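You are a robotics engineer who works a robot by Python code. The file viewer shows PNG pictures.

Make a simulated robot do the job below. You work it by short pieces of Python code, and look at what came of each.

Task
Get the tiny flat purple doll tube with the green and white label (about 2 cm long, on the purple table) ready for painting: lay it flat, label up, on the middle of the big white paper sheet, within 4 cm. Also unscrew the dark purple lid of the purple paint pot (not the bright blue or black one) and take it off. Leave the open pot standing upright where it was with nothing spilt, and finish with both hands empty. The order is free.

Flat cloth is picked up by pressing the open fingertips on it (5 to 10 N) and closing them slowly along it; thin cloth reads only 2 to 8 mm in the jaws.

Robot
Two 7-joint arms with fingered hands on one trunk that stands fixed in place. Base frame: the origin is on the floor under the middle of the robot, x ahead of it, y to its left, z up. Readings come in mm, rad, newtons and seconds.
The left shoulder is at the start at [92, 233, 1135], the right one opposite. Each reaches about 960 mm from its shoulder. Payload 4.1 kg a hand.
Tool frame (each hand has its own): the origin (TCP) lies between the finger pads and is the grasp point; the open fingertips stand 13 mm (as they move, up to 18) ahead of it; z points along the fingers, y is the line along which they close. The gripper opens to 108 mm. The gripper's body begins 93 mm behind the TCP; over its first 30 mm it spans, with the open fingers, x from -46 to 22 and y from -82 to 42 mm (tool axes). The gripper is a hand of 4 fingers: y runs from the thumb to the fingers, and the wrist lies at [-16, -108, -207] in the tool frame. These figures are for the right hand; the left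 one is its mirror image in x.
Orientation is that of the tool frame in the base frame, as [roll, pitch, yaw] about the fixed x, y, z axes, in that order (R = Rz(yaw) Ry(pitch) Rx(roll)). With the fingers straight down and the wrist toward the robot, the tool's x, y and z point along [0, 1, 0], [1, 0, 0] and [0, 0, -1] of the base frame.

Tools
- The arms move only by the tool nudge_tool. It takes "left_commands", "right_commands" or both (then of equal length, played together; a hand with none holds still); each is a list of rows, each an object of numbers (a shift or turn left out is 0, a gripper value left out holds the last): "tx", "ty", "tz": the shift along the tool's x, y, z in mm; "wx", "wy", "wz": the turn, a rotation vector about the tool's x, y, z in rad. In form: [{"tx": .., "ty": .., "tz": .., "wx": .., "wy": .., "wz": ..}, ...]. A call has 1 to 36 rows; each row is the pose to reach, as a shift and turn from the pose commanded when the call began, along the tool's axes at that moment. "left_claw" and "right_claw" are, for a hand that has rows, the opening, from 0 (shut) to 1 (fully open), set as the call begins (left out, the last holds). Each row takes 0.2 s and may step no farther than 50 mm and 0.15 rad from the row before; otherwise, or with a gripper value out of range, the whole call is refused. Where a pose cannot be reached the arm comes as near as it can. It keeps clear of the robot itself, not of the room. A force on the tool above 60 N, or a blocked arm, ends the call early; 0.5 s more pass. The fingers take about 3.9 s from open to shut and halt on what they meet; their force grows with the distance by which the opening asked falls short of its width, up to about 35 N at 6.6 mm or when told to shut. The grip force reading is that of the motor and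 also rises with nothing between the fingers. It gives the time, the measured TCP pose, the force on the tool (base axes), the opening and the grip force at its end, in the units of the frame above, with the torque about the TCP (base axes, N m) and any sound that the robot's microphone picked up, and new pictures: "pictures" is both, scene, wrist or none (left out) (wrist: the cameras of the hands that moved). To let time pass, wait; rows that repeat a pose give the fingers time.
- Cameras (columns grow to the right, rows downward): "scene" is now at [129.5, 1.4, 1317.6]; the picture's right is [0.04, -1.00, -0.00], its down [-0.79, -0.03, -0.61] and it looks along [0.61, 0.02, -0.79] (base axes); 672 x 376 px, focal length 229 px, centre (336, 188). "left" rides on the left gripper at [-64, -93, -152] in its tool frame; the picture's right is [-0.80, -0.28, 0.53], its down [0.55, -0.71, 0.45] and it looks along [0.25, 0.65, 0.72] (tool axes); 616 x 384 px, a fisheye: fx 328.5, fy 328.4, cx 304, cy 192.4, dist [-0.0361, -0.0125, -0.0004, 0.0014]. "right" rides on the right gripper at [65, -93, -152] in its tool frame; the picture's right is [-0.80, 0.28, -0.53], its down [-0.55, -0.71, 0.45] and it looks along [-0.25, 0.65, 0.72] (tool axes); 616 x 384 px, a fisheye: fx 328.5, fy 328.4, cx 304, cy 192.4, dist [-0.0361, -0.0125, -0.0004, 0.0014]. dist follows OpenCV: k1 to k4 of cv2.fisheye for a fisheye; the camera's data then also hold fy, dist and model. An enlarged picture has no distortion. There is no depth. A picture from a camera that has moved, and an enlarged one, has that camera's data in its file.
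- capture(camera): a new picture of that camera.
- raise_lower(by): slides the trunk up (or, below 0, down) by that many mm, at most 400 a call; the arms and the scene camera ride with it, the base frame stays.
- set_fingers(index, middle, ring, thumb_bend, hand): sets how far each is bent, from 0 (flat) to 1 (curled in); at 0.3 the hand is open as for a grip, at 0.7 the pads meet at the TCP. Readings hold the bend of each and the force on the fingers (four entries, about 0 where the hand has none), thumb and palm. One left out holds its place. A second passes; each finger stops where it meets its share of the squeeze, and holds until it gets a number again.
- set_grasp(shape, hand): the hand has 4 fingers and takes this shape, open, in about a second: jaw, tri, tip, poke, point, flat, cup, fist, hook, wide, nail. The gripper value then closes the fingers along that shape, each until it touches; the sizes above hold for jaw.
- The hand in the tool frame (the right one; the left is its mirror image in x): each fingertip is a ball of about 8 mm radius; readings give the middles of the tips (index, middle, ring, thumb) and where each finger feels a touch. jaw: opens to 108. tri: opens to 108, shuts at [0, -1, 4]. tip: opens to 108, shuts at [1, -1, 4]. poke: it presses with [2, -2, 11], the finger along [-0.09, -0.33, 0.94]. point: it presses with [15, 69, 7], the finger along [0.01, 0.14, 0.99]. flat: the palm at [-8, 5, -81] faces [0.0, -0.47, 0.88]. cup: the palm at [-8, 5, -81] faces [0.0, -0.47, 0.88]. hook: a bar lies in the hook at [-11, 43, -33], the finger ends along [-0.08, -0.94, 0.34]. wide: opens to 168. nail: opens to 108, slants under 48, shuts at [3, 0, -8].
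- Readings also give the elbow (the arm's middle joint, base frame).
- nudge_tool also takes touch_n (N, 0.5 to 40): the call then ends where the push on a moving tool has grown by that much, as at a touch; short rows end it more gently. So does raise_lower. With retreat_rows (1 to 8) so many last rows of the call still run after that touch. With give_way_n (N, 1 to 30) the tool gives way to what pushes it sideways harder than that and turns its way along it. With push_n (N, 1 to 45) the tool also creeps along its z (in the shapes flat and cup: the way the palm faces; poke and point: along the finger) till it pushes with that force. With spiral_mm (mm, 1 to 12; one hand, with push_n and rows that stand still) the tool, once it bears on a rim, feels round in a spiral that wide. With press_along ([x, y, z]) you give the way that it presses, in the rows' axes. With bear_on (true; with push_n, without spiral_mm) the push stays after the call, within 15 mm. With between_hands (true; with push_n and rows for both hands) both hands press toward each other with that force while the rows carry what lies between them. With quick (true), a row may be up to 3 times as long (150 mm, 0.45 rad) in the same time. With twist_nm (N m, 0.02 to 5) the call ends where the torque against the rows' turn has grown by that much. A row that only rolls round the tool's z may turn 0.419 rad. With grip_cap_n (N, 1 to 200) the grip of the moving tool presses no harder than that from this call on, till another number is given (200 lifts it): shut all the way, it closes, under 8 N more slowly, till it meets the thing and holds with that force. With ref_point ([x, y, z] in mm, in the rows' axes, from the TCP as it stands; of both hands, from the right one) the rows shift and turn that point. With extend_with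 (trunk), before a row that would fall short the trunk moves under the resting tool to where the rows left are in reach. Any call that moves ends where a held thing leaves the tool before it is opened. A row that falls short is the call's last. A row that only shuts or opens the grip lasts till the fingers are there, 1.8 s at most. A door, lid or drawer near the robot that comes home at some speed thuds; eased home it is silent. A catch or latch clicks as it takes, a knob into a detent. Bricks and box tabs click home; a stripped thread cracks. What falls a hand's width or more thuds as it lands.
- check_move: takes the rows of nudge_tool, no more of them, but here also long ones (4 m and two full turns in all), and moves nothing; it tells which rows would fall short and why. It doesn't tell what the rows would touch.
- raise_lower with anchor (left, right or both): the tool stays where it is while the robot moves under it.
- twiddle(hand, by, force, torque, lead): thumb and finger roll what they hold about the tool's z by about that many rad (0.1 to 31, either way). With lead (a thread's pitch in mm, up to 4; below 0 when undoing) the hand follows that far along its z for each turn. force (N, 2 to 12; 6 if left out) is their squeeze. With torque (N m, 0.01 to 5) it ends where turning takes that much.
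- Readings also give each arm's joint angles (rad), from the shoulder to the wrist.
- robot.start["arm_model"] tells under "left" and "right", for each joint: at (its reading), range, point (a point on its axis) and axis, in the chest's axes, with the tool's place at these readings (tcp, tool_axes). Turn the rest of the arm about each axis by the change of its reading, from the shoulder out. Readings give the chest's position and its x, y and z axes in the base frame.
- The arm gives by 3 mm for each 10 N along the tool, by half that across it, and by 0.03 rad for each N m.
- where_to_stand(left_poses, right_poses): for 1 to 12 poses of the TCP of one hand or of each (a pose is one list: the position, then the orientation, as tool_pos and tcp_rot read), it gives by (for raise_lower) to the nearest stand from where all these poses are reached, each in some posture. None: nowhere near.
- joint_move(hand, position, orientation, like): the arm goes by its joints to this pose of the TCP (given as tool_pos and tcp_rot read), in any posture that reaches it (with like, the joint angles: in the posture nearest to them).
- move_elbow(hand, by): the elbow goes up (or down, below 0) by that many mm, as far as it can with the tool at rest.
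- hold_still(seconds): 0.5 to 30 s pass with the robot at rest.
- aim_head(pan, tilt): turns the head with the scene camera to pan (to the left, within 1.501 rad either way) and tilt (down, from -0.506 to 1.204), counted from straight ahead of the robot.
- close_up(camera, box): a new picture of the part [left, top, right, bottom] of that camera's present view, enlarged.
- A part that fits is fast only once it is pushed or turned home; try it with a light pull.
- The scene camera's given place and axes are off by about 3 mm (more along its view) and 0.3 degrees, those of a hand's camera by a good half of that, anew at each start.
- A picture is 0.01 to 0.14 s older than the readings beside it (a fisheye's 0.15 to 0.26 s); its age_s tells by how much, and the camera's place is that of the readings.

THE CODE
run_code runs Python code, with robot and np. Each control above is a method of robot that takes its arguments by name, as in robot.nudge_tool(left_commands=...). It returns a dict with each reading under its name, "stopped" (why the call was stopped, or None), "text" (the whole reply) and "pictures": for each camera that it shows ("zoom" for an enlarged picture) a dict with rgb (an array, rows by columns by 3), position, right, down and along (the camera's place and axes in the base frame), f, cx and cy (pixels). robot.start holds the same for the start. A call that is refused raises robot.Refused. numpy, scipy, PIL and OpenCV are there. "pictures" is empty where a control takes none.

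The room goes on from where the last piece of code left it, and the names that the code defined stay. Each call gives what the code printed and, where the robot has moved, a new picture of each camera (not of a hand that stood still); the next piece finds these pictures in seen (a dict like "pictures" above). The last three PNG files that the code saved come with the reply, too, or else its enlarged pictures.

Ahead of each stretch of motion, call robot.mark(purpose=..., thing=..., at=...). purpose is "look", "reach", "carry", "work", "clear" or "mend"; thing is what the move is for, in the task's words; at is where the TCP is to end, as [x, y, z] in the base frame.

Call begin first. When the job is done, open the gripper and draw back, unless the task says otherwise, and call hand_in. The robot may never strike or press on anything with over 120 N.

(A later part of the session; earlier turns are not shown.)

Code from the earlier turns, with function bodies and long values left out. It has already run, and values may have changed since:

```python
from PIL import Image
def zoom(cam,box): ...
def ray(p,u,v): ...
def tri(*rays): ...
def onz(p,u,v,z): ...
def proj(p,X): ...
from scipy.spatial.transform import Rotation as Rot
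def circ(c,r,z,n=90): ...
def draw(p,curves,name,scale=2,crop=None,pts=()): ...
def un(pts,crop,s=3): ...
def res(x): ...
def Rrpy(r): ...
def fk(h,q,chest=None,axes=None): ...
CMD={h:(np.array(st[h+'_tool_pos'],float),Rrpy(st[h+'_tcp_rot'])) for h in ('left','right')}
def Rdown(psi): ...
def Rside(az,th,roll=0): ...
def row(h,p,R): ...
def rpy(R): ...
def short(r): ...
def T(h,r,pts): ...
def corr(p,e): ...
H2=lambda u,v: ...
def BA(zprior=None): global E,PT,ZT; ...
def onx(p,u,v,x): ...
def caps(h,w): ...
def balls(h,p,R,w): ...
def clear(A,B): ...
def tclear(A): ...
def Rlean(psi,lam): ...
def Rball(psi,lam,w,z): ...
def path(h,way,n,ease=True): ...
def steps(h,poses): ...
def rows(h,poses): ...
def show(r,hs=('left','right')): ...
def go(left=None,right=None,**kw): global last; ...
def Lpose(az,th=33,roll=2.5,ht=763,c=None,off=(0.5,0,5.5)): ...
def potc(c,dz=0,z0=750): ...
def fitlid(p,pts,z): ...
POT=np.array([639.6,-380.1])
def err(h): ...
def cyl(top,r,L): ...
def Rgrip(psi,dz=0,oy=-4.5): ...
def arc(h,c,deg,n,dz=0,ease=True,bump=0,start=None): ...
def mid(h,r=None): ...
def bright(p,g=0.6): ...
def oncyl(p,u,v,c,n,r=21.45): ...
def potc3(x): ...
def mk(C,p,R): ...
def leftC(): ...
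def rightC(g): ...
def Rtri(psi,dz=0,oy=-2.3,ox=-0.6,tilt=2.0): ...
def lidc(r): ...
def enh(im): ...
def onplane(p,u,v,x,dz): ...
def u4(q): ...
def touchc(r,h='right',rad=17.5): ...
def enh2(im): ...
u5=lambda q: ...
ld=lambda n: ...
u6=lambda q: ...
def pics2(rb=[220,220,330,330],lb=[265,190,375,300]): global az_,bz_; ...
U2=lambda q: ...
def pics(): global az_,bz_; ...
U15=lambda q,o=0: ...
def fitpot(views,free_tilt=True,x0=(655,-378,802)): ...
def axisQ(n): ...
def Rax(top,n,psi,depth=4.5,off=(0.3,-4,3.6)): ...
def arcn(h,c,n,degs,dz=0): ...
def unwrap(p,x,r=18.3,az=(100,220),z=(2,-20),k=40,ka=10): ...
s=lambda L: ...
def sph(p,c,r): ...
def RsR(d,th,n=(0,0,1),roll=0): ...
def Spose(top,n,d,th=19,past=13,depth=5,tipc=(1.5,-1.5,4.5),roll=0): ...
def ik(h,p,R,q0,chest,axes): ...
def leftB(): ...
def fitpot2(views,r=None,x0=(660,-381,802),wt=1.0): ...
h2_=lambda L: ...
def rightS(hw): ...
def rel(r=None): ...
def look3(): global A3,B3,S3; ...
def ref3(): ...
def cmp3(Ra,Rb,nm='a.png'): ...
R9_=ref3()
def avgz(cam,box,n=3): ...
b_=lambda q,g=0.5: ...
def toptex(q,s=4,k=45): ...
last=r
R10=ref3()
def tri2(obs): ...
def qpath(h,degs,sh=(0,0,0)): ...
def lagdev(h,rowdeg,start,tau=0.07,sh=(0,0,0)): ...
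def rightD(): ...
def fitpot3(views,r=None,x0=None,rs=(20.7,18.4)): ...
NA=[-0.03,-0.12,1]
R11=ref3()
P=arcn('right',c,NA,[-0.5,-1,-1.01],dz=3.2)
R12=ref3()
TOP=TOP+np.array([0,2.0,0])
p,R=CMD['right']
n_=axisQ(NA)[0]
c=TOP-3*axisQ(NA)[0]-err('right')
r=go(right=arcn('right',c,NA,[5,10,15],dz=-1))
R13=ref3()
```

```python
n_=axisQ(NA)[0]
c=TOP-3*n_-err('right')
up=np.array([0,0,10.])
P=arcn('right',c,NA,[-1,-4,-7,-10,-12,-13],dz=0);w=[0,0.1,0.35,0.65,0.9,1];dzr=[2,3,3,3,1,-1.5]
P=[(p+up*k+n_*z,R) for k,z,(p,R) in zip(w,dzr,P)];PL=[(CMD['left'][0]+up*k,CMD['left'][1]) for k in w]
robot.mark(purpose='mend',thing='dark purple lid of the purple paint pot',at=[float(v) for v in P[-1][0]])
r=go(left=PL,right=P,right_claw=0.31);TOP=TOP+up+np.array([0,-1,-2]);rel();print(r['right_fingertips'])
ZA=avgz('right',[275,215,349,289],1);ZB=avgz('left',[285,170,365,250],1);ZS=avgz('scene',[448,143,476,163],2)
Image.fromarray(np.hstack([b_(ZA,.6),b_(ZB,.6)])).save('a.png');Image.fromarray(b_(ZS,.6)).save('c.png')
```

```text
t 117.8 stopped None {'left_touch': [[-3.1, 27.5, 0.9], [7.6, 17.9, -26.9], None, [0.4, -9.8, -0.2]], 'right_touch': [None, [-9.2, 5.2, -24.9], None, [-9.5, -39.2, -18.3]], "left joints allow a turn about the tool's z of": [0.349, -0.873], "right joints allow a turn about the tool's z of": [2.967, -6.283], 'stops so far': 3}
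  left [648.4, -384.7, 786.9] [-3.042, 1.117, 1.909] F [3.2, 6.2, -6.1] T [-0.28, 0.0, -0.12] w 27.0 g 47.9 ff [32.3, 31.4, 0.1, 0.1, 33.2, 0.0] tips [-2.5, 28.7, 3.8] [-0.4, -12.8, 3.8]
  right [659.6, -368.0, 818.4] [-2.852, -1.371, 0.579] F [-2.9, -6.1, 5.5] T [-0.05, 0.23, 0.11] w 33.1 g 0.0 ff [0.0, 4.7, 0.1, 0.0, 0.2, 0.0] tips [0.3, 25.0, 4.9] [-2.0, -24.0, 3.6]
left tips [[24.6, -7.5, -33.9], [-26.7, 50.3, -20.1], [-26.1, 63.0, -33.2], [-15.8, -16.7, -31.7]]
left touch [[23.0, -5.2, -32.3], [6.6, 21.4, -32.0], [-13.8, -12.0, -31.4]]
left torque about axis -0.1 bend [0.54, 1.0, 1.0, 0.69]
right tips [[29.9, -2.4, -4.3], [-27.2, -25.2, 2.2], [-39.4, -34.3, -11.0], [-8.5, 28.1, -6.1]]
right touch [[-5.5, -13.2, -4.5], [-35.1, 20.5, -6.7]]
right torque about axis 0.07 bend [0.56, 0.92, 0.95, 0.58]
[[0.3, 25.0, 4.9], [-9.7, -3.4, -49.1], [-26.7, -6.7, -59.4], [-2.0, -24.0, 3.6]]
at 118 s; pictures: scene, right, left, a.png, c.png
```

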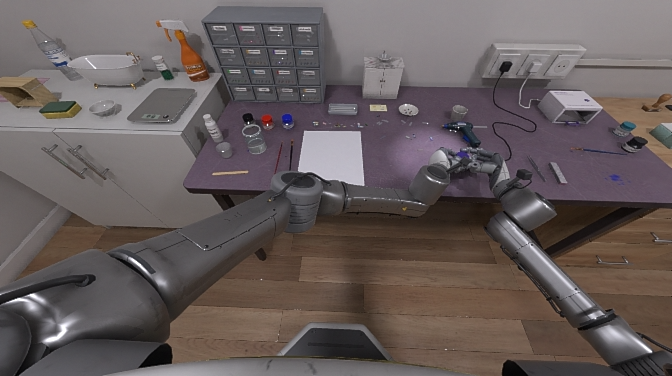

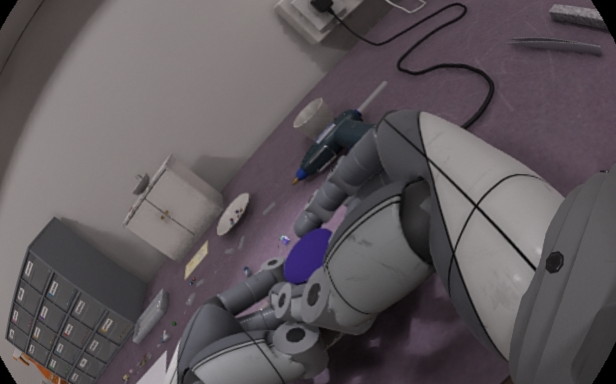

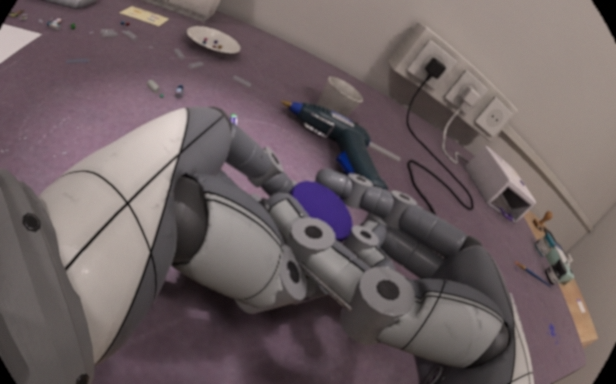

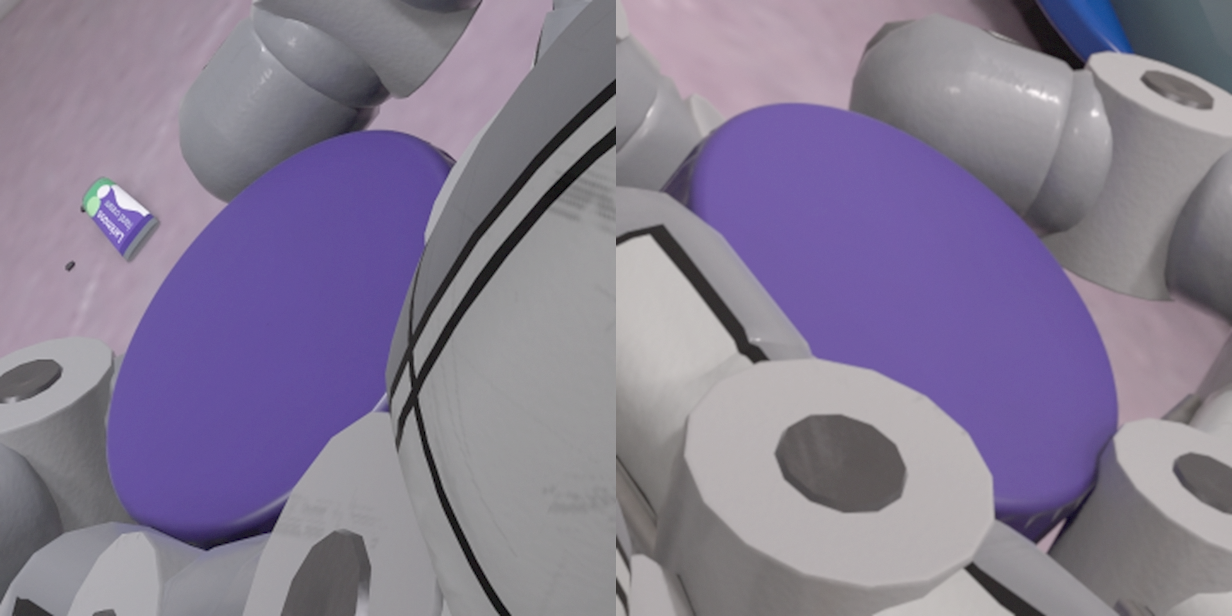

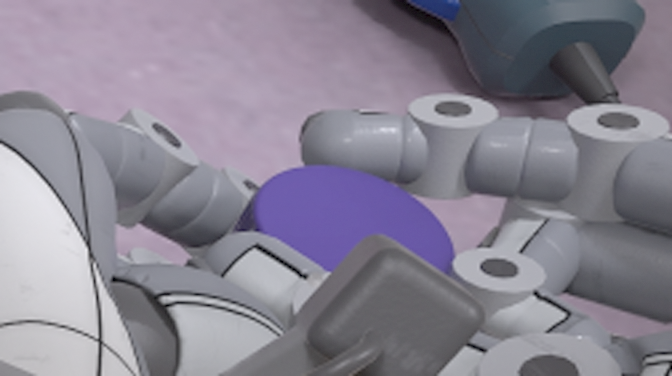

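```python
TOP=TOP+np.array([2,1,0])
c=TOP-3*n_-err('right')
P=arcn('right',c,NA,[2,4,6,7],dz=0.3)
robot.mark(purpose='reach',thing='dark purple lid of the purple paint pot',at=[float(v) for v in P[-1][0]])
r=go(right=P+[P[-1]],right_claw=0,grip_cap_n=10);rel();print(r['right_fingertips'])
ZA=avgz('right',[285,215,349,279],1);ZB=avgz('left',[285,170,365,250],1);ZS=avgz('scene',[448,143,476,163],2)
Image.fromarray(np.hstack([b_(ZA,.6),b_(ZB,.6)])).save('a.png');Image.fromarray(b_(ZS,.6)).save('c.png')
ch,ax=last['chest position'],last['chest axes']
for d,(q,e) in zip((20,36,50),qpath('right',(20,36,50))[0]): print(d,q.round(2),round(e,3),fk('right',q,ch,ax)[2][5].round())
```

```text
t 119.3 stopped None {'left_touch': [[-3.0, 26.1, 1.3], [8.4, 17.6, -27.1], None, [0.5, -9.6, -1.7]], 'right_touch': [[0.3, 15.7, -3.7], None, None, [-1.1, -15.0, -5.8]], "right joints allow a turn about the tool's z of": [1.047, -5.934], 'stops so far': 3}
  left [645.6, -387.0, 788.8] [-3.038, 1.112, 1.908] F [1.9, 1.6, -2.5] T [-0.1, -0.02, -0.04] w 27.0 g 46.0 ff [30.9, 27.0, 0.1, 0.0, 33.9, 0.0] tips [-3.5, 30.1, 3.4] [-0.4, -12.8, 3.8]
  right [658.6, -364.9, 816.3] [-2.905, -1.388, 0.752] F [-0.1, -1.1, 1.1] T [0.02, 0.1, 0.0] w 23.4 g 10.0 ff [7.9, 0.0, 0.0, 0.1, 8.5, 0.1] tips [0.0, 18.7, 3.4] [-0.7, -18.5, 3.2]
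left tips [[21.4, -10.2, -30.6], [-31.4, 49.2, -17.1], [-30.5, 60.1, -30.4], [-20.6, -19.6, -29.2]]
left touch [[17.0, -9.1, -30.0], [1.5, 18.6, -30.1], [-18.7, -13.5, -28.6]]
left torque about axis -0.02 bend [0.54, 1.0, 1.0, 0.69]
right tips [[22.1, 4.5, -6.4], [-31.7, -36.7, 3.3], [-41.1, -45.0, -12.0], [-9.0, 24.8, -6.9]]
right touch [[15.9, 0.6, -4.0], [-10.9, 15.6, -4.7]]
right torque about axis -0.02 bend [0.62, 0.99, 1.0, 0.61]
[[0.0, 18.7, 3.4], [-9.3, -3.2, -60.8], [-27.5, -6.4, -68.0], [-0.7, -18.5, 3.2]]
20 [ 0.25  1.07 -0.64  1.44  0.03  0.48  2.43] 0.0 [ 497. -538.  839.]
36 [ 0.46  1.07 -0.86  1.14 -0.02  0.91  2.47] 0.0 [ 547. -574.  836.]
50 [ 0.65  0.97 -1.02  0.79 -0.07  1.3   2.46] 0.0 [ 597. -593.  836.]
at 119 s; pictures: scene, right, a.png, c.png
```

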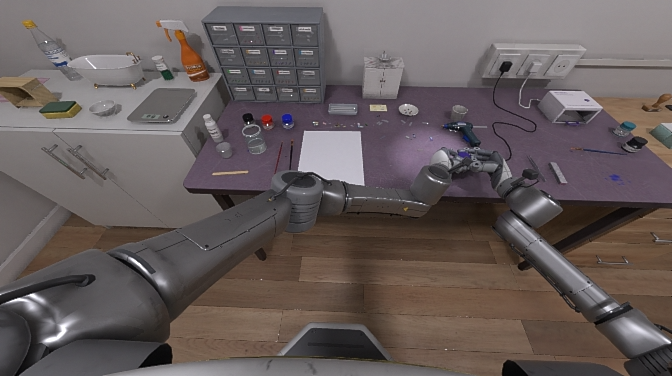

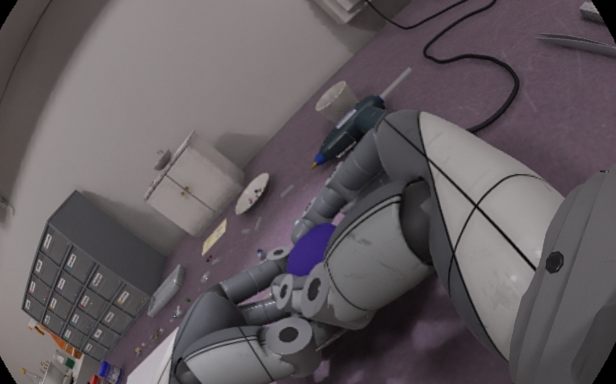

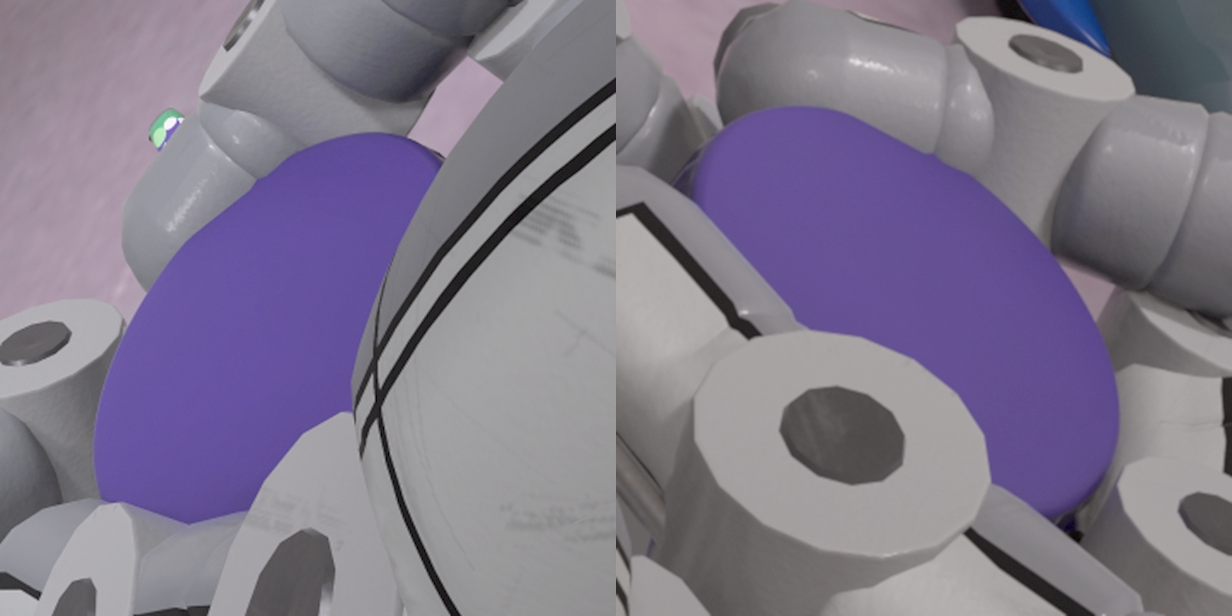

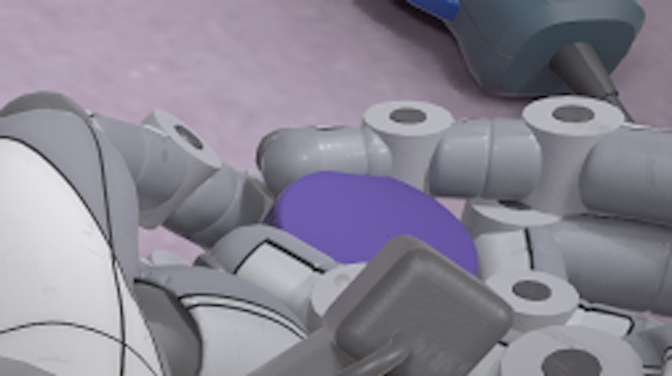

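```python
TOP=TOP+np.array([-2.3,-1.5,0])
c=TOP-4*n_-err('right')
P=arcn('right',c,NA,[10,35,35],dz=0)
P=[(p+np.r_[R[:2,2],0]*f_+n_*z,R) for (p,R),f_,z in zip(P,(1,-2.5,2.5),(0.3,1.8,0))]
robot.mark(purpose='work',thing='dark purple lid of the purple paint pot',at=[float(v) for v in P[-1][0]])
r=go(right=P,right_claw=0,grip_cap_n=200,quick=True);rel();print(r['right_fingertips'])
R14=ref3();cmp3(R9_,R14)
```

```text
t 120.6 stopped None {'left_touch': [[-1.7, 26.7, -1.5], [8.0, 18.6, -27.5], None, [-0.3, -9.6, -0.3]], 'right_touch': [[1.3, 12.8, -4.7], [-9.5, 6.8, -33.3], None, [0.1, -16.8, -10.5]], "right joints allow a turn about the tool's z of": [0.524, -0.873], 'stops so far': 3}
  left [645.7, -387.3, 788.6] [-3.047, 1.111, 1.909] F [-1.1, -1.0, -0.4] T [0.04, -0.12, 0.28] w 27.1 g 45.3 ff [28.0, 27.1, 0.0, 0.0, 35.6, 0.1] tips [-3.1, 28.1, 4.0] [-0.4, -14.3, 5.2]
  right [650.6, -360.2, 816.2] [2.956, -1.394, 1.763] F [2.6, 1.2, 0.6] T [0.02, 0.06, -0.27] w 19.7 g 35.0 ff [27.8, 33.6, 0.1, 0.1, 41.8, 0.0] tips [1.4, 13.6, 1.5] [0.3, -16.4, 2.3]
left tips [[21.8, -9.7, -31.3], [-30.2, 49.9, -16.8], [-28.8, 61.1, -30.7], [-19.3, -20.2, -30.0]]
left touch [[19.2, -4.6, -30.6], [4.6, 20.4, -30.0], [-15.9, -14.0, -28.7]]
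left torque about axis 0.28 bend [0.55, 1.0, 1.0, 0.69]
right tips [[12.7, 20.3, -5.1], [-1.9, -49.0, 4.1], [-5.1, -57.5, -11.3], [-17.4, 20.4, -6.4]]
right touch [[11.9, 14.3, -3.4], [6.3, -16.2, -5.5], [-17.6, 8.1, -2.9]]
right torque about axis -0.32 bend [0.69, 1.0, 1.0, 0.62]
[[1.4, 13.6, 1.5], [-9.7, -1.7, -67.4], [-26.9, -5.0, -71.0], [0.3, -16.4, 2.3]]
at 121 s; pictures: scene, right, a.png
```

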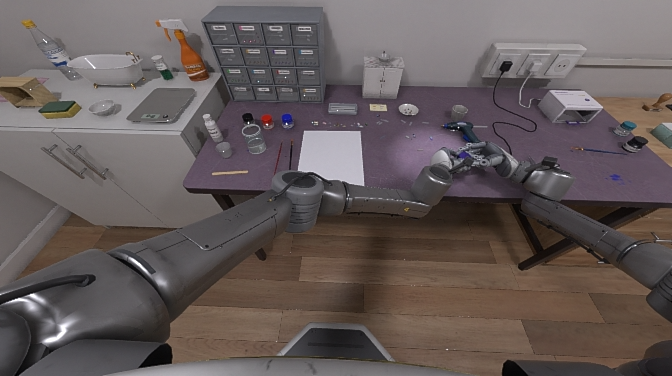

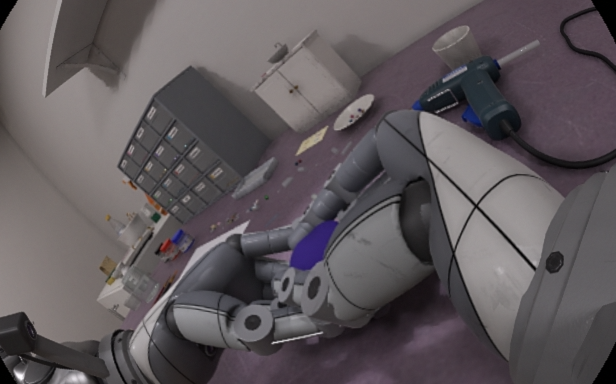

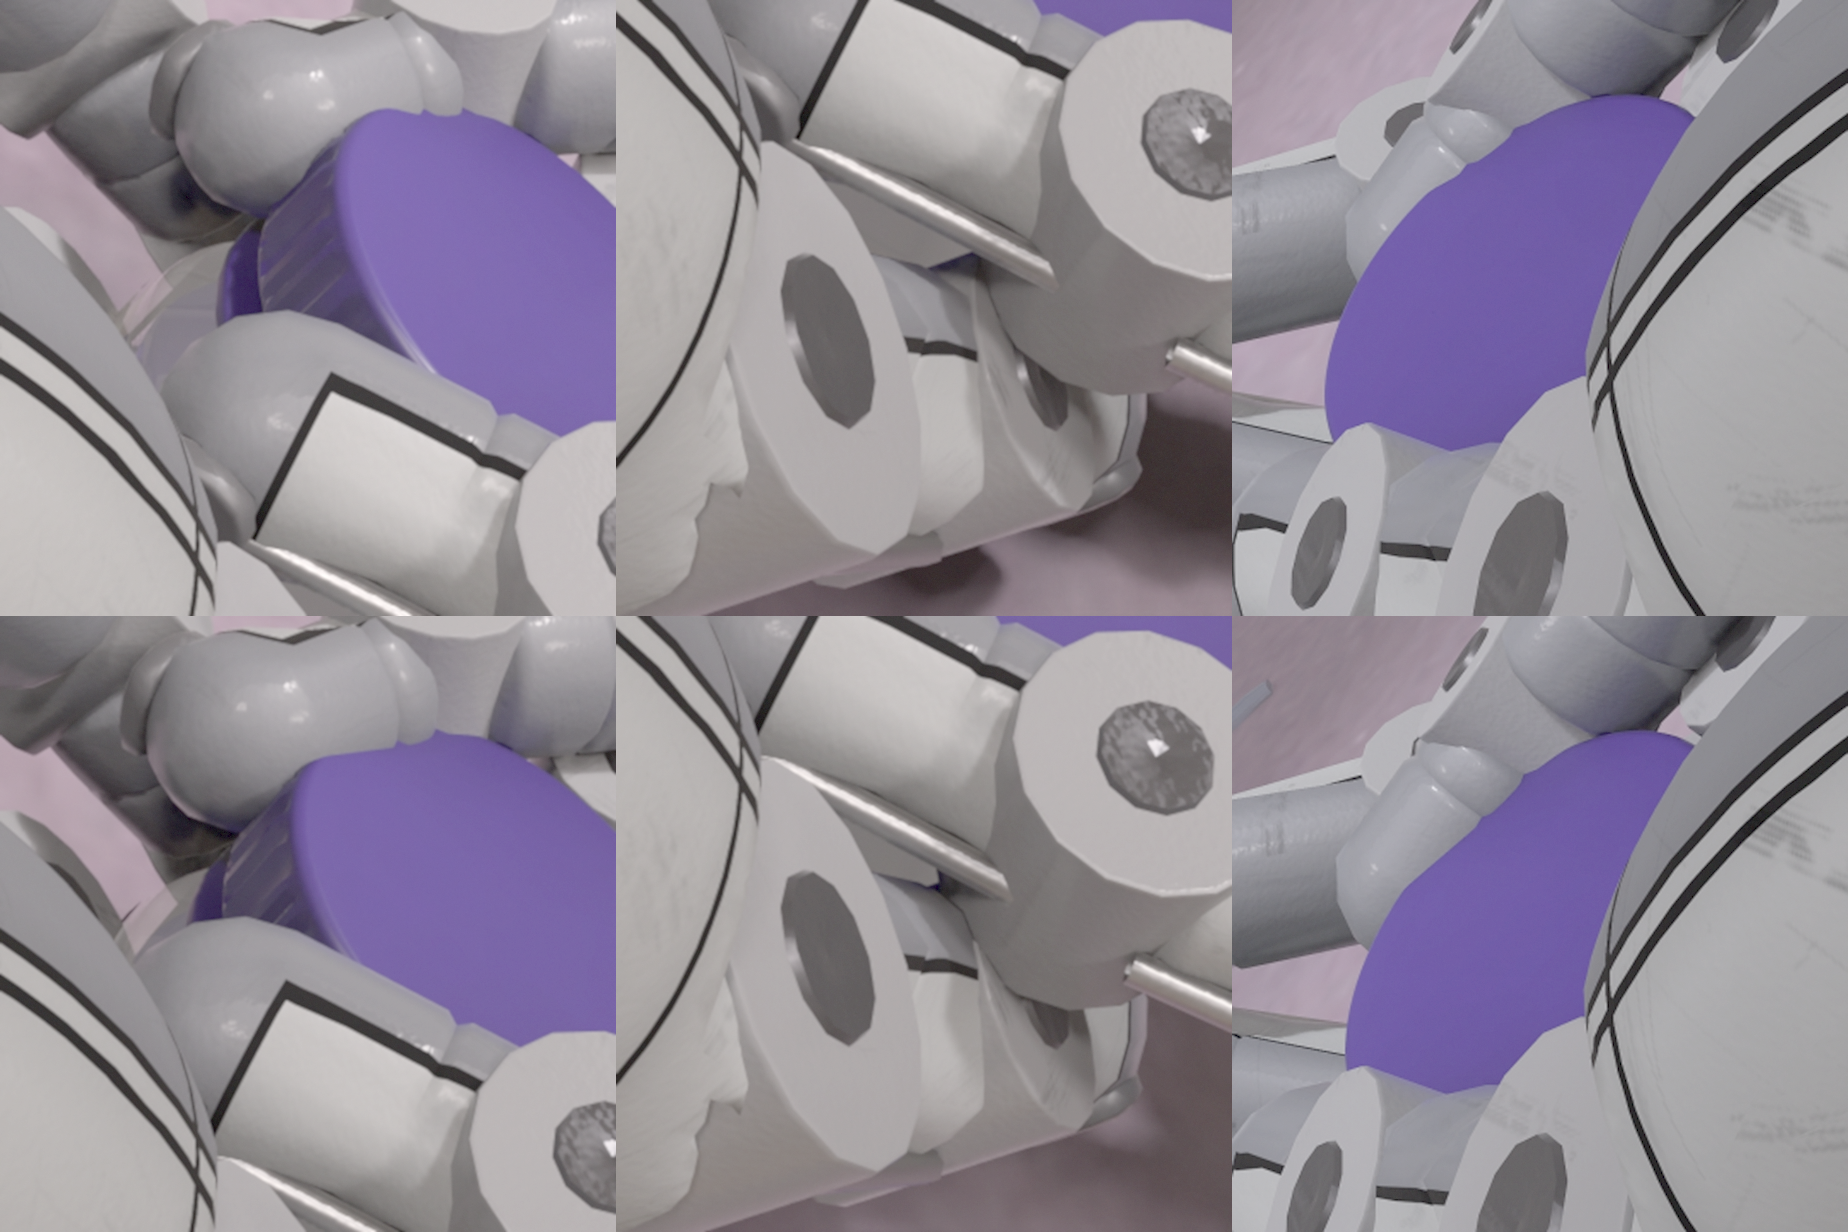

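```python
TOP=TOP+np.array([-0.3,2.0,0]);NA=[-0.04,-0.06,1];n_=axisQ(NA)[0]
c=TOP-4*n_-err('right')
r=go(right=arcn('right',c,NA,[2.5,5],dz=0.1));rel();print(r['right_fingertips'])
R15=ref3();cmp3(R14,R15)
Image.fromarray(np.hstack([enh2(q[0]['rgb'][120:420,150:450]) for q in (R14,R15)])).resize((1800,900),Image.BICUBIC).save('b.png')
```

```text
t 121.5 stopped None {'left_touch': [[-2.2, 26.0, -0.5], [7.5, 18.5, -27.7], None, [-0.1, -9.4, 0.9]], 'right_touch': [[0.7, 11.6, -3.7], [-9.3, 5.0, -33.9], None, [-0.4, -17.7, -10.3]], "right joints allow a turn about the tool's z of": [0.524, -0.698], 'stops so far': 3}
  left [643.9, -387.5, 787.2] [-3.046, 1.111, 1.902] F [-3.2, 0.1, 0.6] T [0.07, -0.09, 0.06] w 26.8 g 45.3 ff [29.7, 25.5, 0.0, 0.1, 35.2, 0.0] tips [-3.9, 28.2, 4.3] [-0.4, -14.3, 5.2]
  right [646.9, -359.7, 817.0] [2.937, -1.388, 1.88] F [2.7, -0.1, -0.3] T [0.02, 0.01, -0.01] w 19.1 g 34.7 ff [27.6, 34.7, 0.1, 0.0, 41.0, 0.1] tips [0.5, 11.5, 1.7] [0.3, -16.4, 2.3]
left tips [[20.3, -10.9, -32.7], [-30.3, 48.9, -15.2], [-30.0, 60.7, -27.9], [-21.3, -20.6, -32.2]]
left touch [[17.0, -6.5, -32.1], [3.0, 19.7, -29.5], [-17.4, -15.4, -31.2]]
left torque about axis 0.02 bend [0.55, 1.0, 1.0, 0.69]
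right tips [[6.9, 20.2, -3.9], [1.0, -49.2, 1.6], [-1.2, -58.2, -13.5], [-20.9, 17.7, -4.0]]
right touch [[7.6, 15.0, -2.5], [4.5, -17.2, -5.1], [-20.8, 5.2, -1.7]]
right torque about axis -0.06 bend [0.69, 1.0, 1.0, 0.62]
[[0.5, 11.5, 1.7], [-10.1, -2.0, -66.0], [-26.9, -5.0, -71.0], [0.3, -16.4, 2.3]]
at 121 s; pictures: scene, right, a.png, b.png
```

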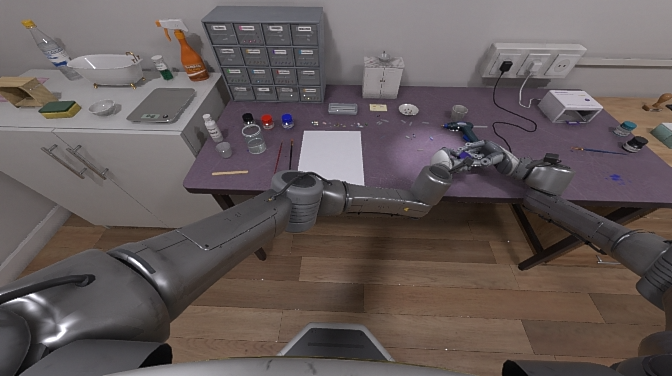

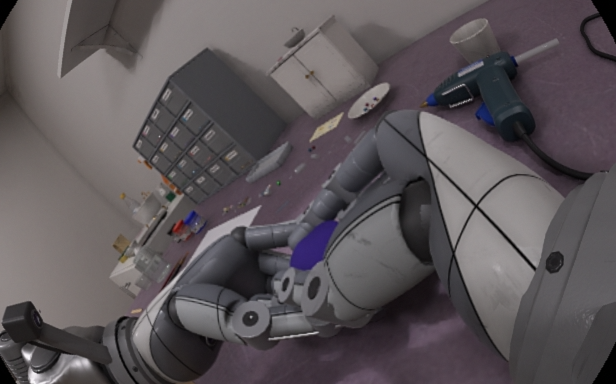

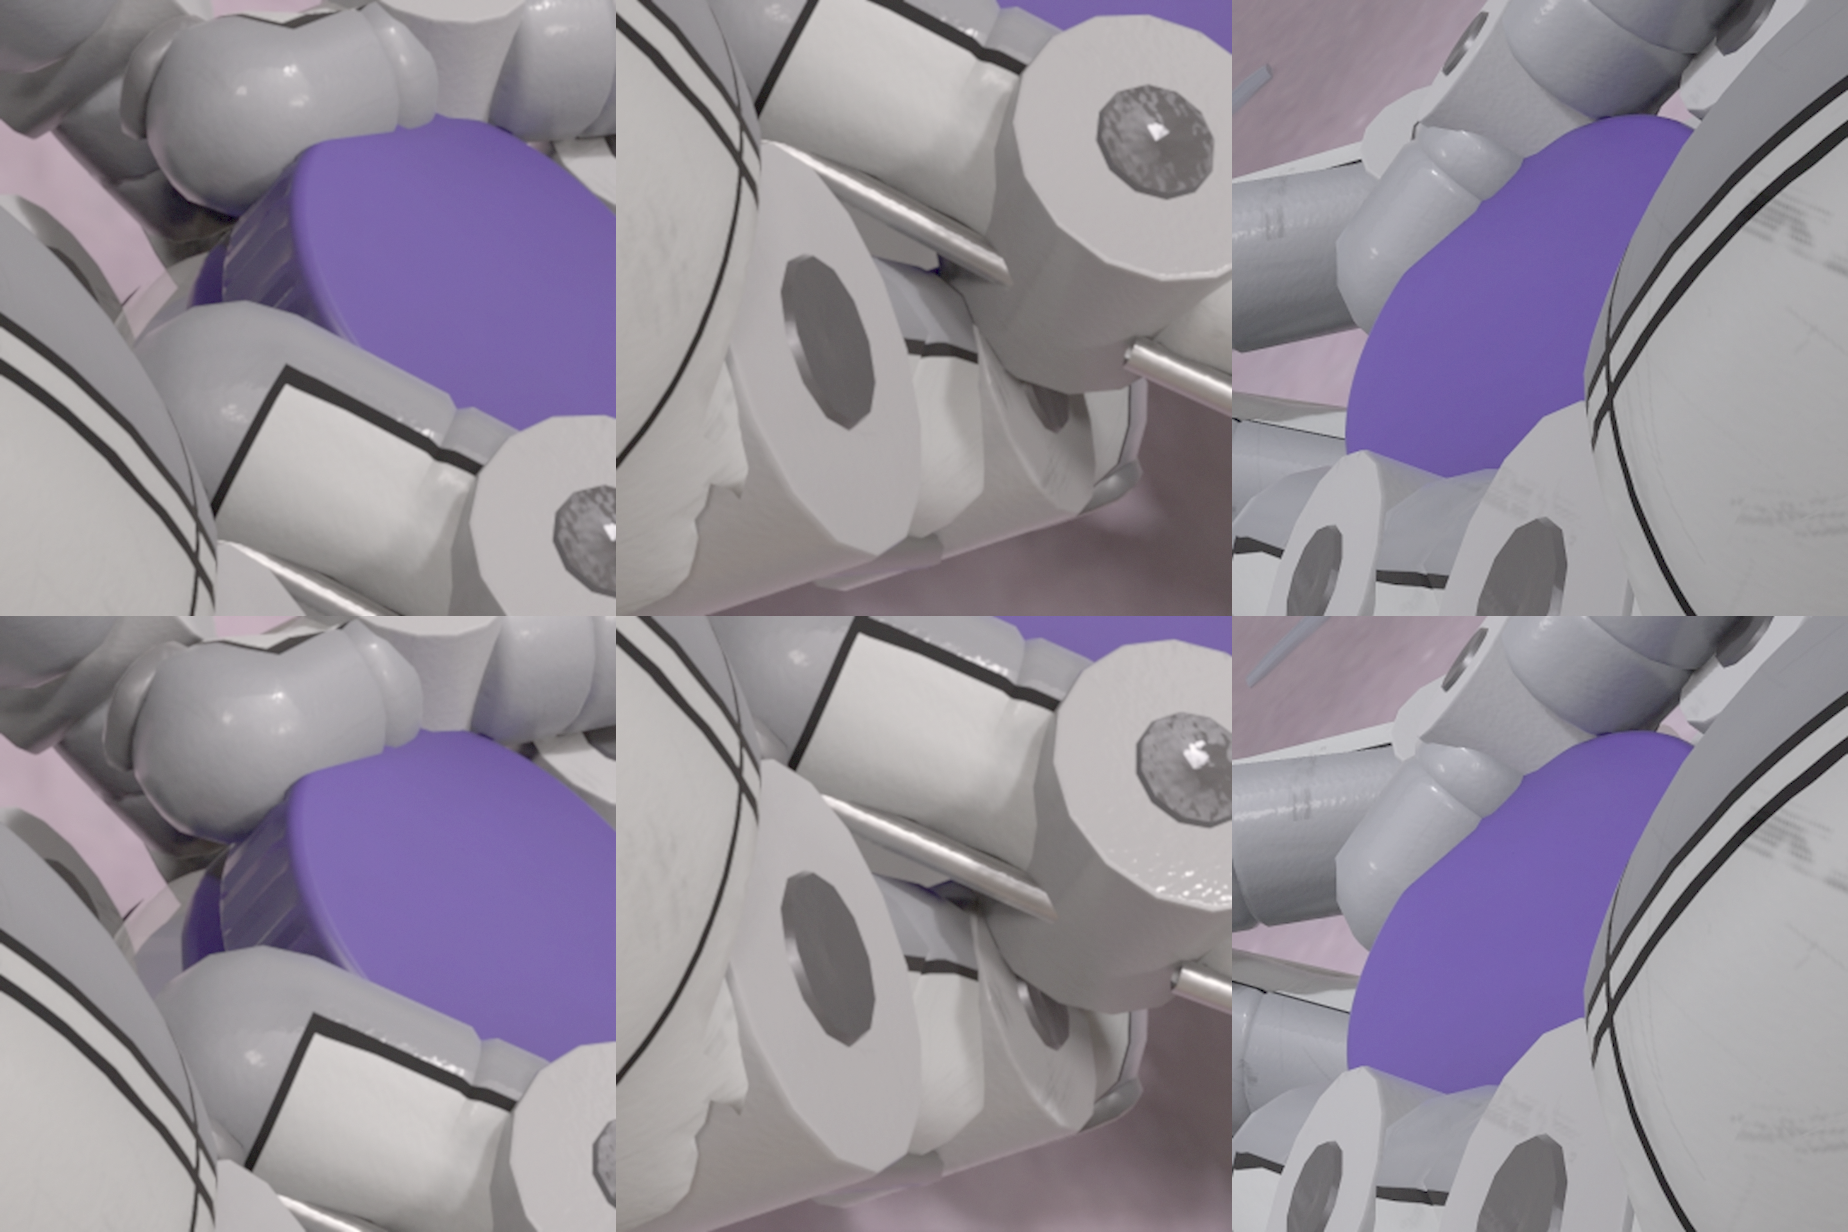

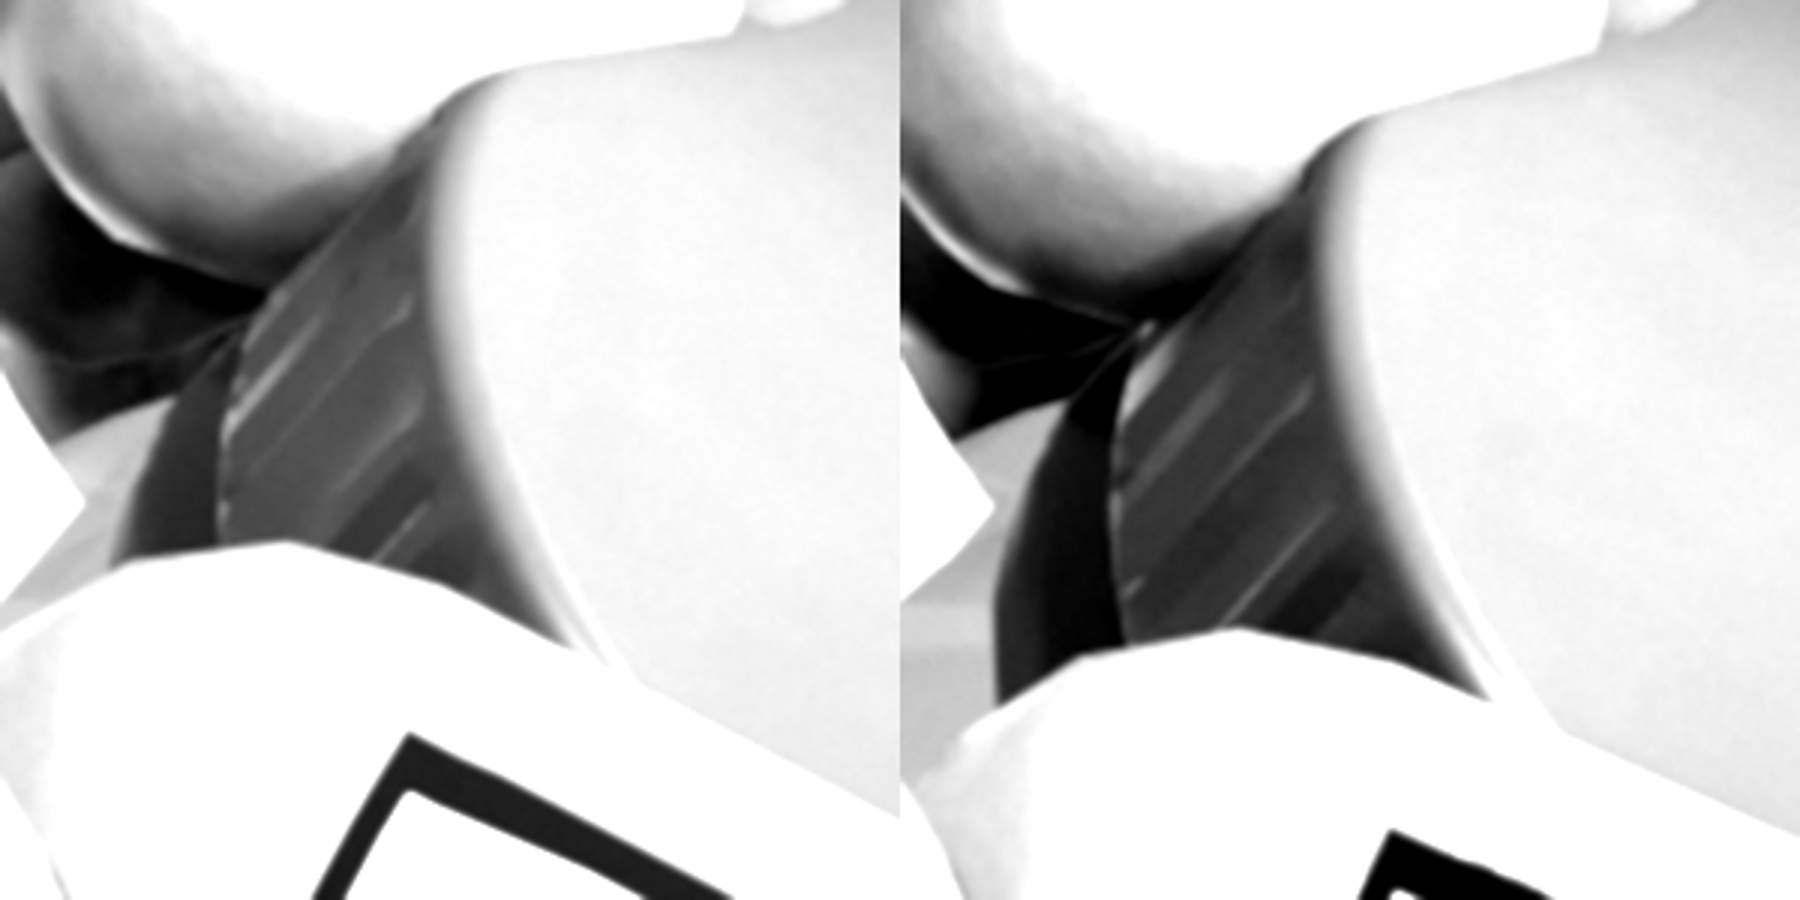

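```python
TOP=TOP+np.array([-2.4,-0.5,-0.5]);NA=[-0.05,-0.05,1];n_=axisQ(NA)[0]
pR,RR=np.array(last['right_tool_pos']),Rrpy(last['right_tcp_rot']);topT=(TOP-pR)@RR;nT=n_@RR
def carry(top,dyaw,RR_=None):
    R=Rot.from_rotvec([0,0,np.radians(dyaw)]).as_matrix()@axisQ((RR if RR_ is None else RR_)@nT)[1].T@(RR if RR_ is None else RR_);return np.array(top)-R@topT,R
pe,Re=carry([POT[0],POT[1],794.2+9],-30)
eR=err('right');eL=err('left');print(eR,eL)
PRr=[CMD['right']]*4+path('right',[(pe-eR,Re)],8)
pl,Rl=CMD['left'];yl=np.r_[Rl[:2,1],0];dl=np.r_[Rl[:2,2],0];dl/=np.linalg.norm(dl)
PLl=[(pl+yl*a-dl*b,Rl) for a,b in ((1.5,2),(4,5),(6,9),(7,14),(7,21))]
sv=CMD['left'];CMD['left']=PLl[-1];PLl+=path('left',[(np.array([POT[0],POT[1]+46,776])-eL,Rside(-90,30))],7);CMD['left']=sv
print(steps('left',PLl),steps('right',PRr),short(robot.check_move(left_commands=rows('left',PLl),right_commands=rows('right',PRr))))
mir=lambda C:[(n,np.array(a)*[-1,1,1],np.array(b)*[-1,1,1],r_) for n,a,b,r_ in C]
for (p,R),(q,S) in zip(PLl,PRr):
    L_=mk(mir(rightS(37)),p+eL,R);t_=q+eR+S@topT;pot=mk([('pot',(0,0,-24),(0,0,-30),21)],t_,np.eye(3))
    print((p+eL-t_).round(),clear(L_,mk(rightD(),q+eR,S)),clear(L_,pot),tclear(L_))
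```

```text
[-1.232 -0.346  1.096] [ 1.102  0.55  -0.885]
(np.float64(6.999999999999963), np.float64(0.04043311279256722)) (np.float64(2.718214606782921), np.float64(0.08021366971904943)) {}
[ -4.  -8. -32.] (5.8, 'ipip', 'itip') (-0.6, 'mmid', 'pot') (16.1, 'rprox')
[ -2.  -4. -32.] (8.9, 'tip', 'tmid') (2.7, 'mmid', 'pot') (16.1, 'rprox')
[ -0.   0. -32.] (9.3, 'tip', 'ttip') (6.9, 'mmid', 'pot') (16.1, 'rprox')
[ -0.   5. -32.] (10.2, 'tip', 'ttip') (8.2, 'ttip', 'pot') (16.1, 'rprox')
[ -1.  13. -31.] (11.3, 'tip', 'ttip') (8.7, 'ttip', 'pot') (16.1, 'rprox')
[ -1.  16. -30.] (12.0, 'tip', 'ttip') (9.1, 'ttip', 'pot') (15.4, 'rprox')
[ -0.  21. -29.] (13.9, 'tip', 'ttip') (10.8, 'ttip', 'pot') (14.4, 'rprox')
[ -0.  27. -29.] (17.0, 'tip', 'ttip') (13.8, 'ttip', 'pot') (13.3, 'rprox')
[  0.  33. -28.] (20.5, 'itip', 'itip') (18.0, 'ttip', 'pot') (12.1, 'rprox')
[  0.  38. -28.] (22.1, 'itip', 'itip') (22.5, 'ttip', 'pot') (10.9, 'rprox')
[  0.  43. -27.] (24.2, 'itip', 'itip') (26.1, 'itip', 'pot') (10.0, 'rprox')
[  0.  46. -27.] (26.0, 'itip', 'itip') (27.8, 'itip', 'pot') (9.3, 'rprox')
at 121 s; pictures: scene
```

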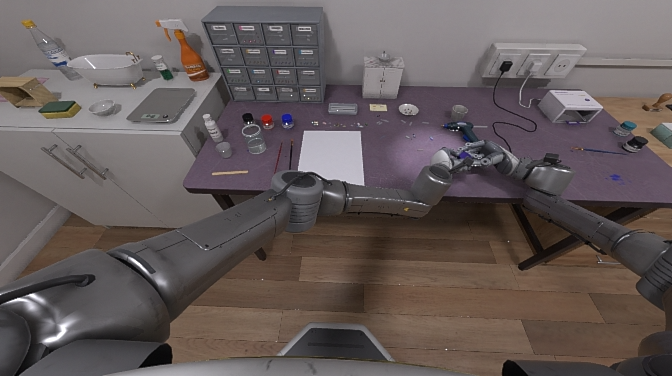

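```python
robot.mark(purpose='carry',thing='purple paint pot',at=[float(v) for v in pe-[0,0,9]])
r=go(left=PLl,right=PRr,left_claw=0.56)
TOP=T('right',r,topT)[0];NA=list(Rrpy(r['right_tcp_rot'])@nT);NA=[NA[0]/NA[2],NA[1]/NA[2],1];print(TOP,NA);rel();print(r['left_fingertips'],r['left_shape'],err('left'),err('right'))
def around(cam,X,w,h=None,n=1):
    p=corr(robot.capture(camera=cam)['pictures'][cam],E[cam]);u,v=proj(p,X)[0];h=h or w
    return avgz(cam,[int(u-w/2),int(v-h/2),int(u+w/2),int(v+h/2)],n)
ZA=around('right',TOP-[0,0,15],100);ZB=around('left',TOP-[0,0,20],90);ZS=around('scene',TOP-[0,0,20],40,24)
Image.fromarray(np.hstack([b_(ZA,.6),b_(ZB,.6)])).save('a.png');Image.fromarray(b_(ZS,.6)).resize((1344,752),Image.BICUBIC).save('c.png')
```

```text
t 124.4 stopped None {'right_touch': [[0.6, 14.1, -7.2], [-9.4, 5.1, -34.7], None, [-1.0, -18.3, -10.7]], "left joints allow a turn about the tool's z of": [0.349, -1.745], "right joints allow a turn about the tool's z of": [0.873, -1.745], 'stops so far': 3}
  left [638.9, -334.6, 778.1] [-3.138, 1.04, 1.611] F [-1.0, 0.6, 0.0] T [0.01, -0.03, 0.03] w 63.9 g 0.1 ff [0.1, 0.0, 0.0, 0.0, 0.0, 0.0] tips [0.6, 38.1, 5.7] [4.1, -38.0, 3.1]
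  right [648.7, -364.0, 800.6] [-3.077, -1.346, 1.103] F [0.5, -0.2, 0.2] T [0.03, 0.02, 0.0] w 18.8 g 24.3 ff [22.4, 27.6, 0.0, 0.0, 31.2, 0.0] tips [1.6, 12.2, 2.7] [0.3, -16.4, 2.3]
[ 641.651 -380.405  803.961] [np.float64(-0.0029834282193824334), np.float64(0.0024129208211959127), 1]
left tips [[35.4, 42.7, -29.3], [-8.3, 95.1, -7.7], [-12.6, 111.9, -17.9], [-40.8, 43.9, -30.7]]
left torque about axis 0.07 bend [0.47, 0.93, 0.95, 0.45]
right tips [[19.4, 14.3, -2.6], [-20.8, -44.2, 1.5], [-27.3, -50.7, -13.8], [-7.1, 25.0, -3.3]]
right touch [[17.3, 4.5, -1.4], [-2.4, -18.6, -4.9], [-14.0, 13.8, -1.6]]
right torque about axis -0.01 bend [0.69, 1.0, 1.0, 0.61]
[[0.6, 38.1, 5.7], [9.6, -3.7, -51.7], [27.0, -7.4, -61.1], [4.1, -38.0, 3.1]] tip [0.402 0.05  1.215] [ 0.658 -0.585  1.838]
at 124 s; pictures: scene, right, left, a.png, c.png
```

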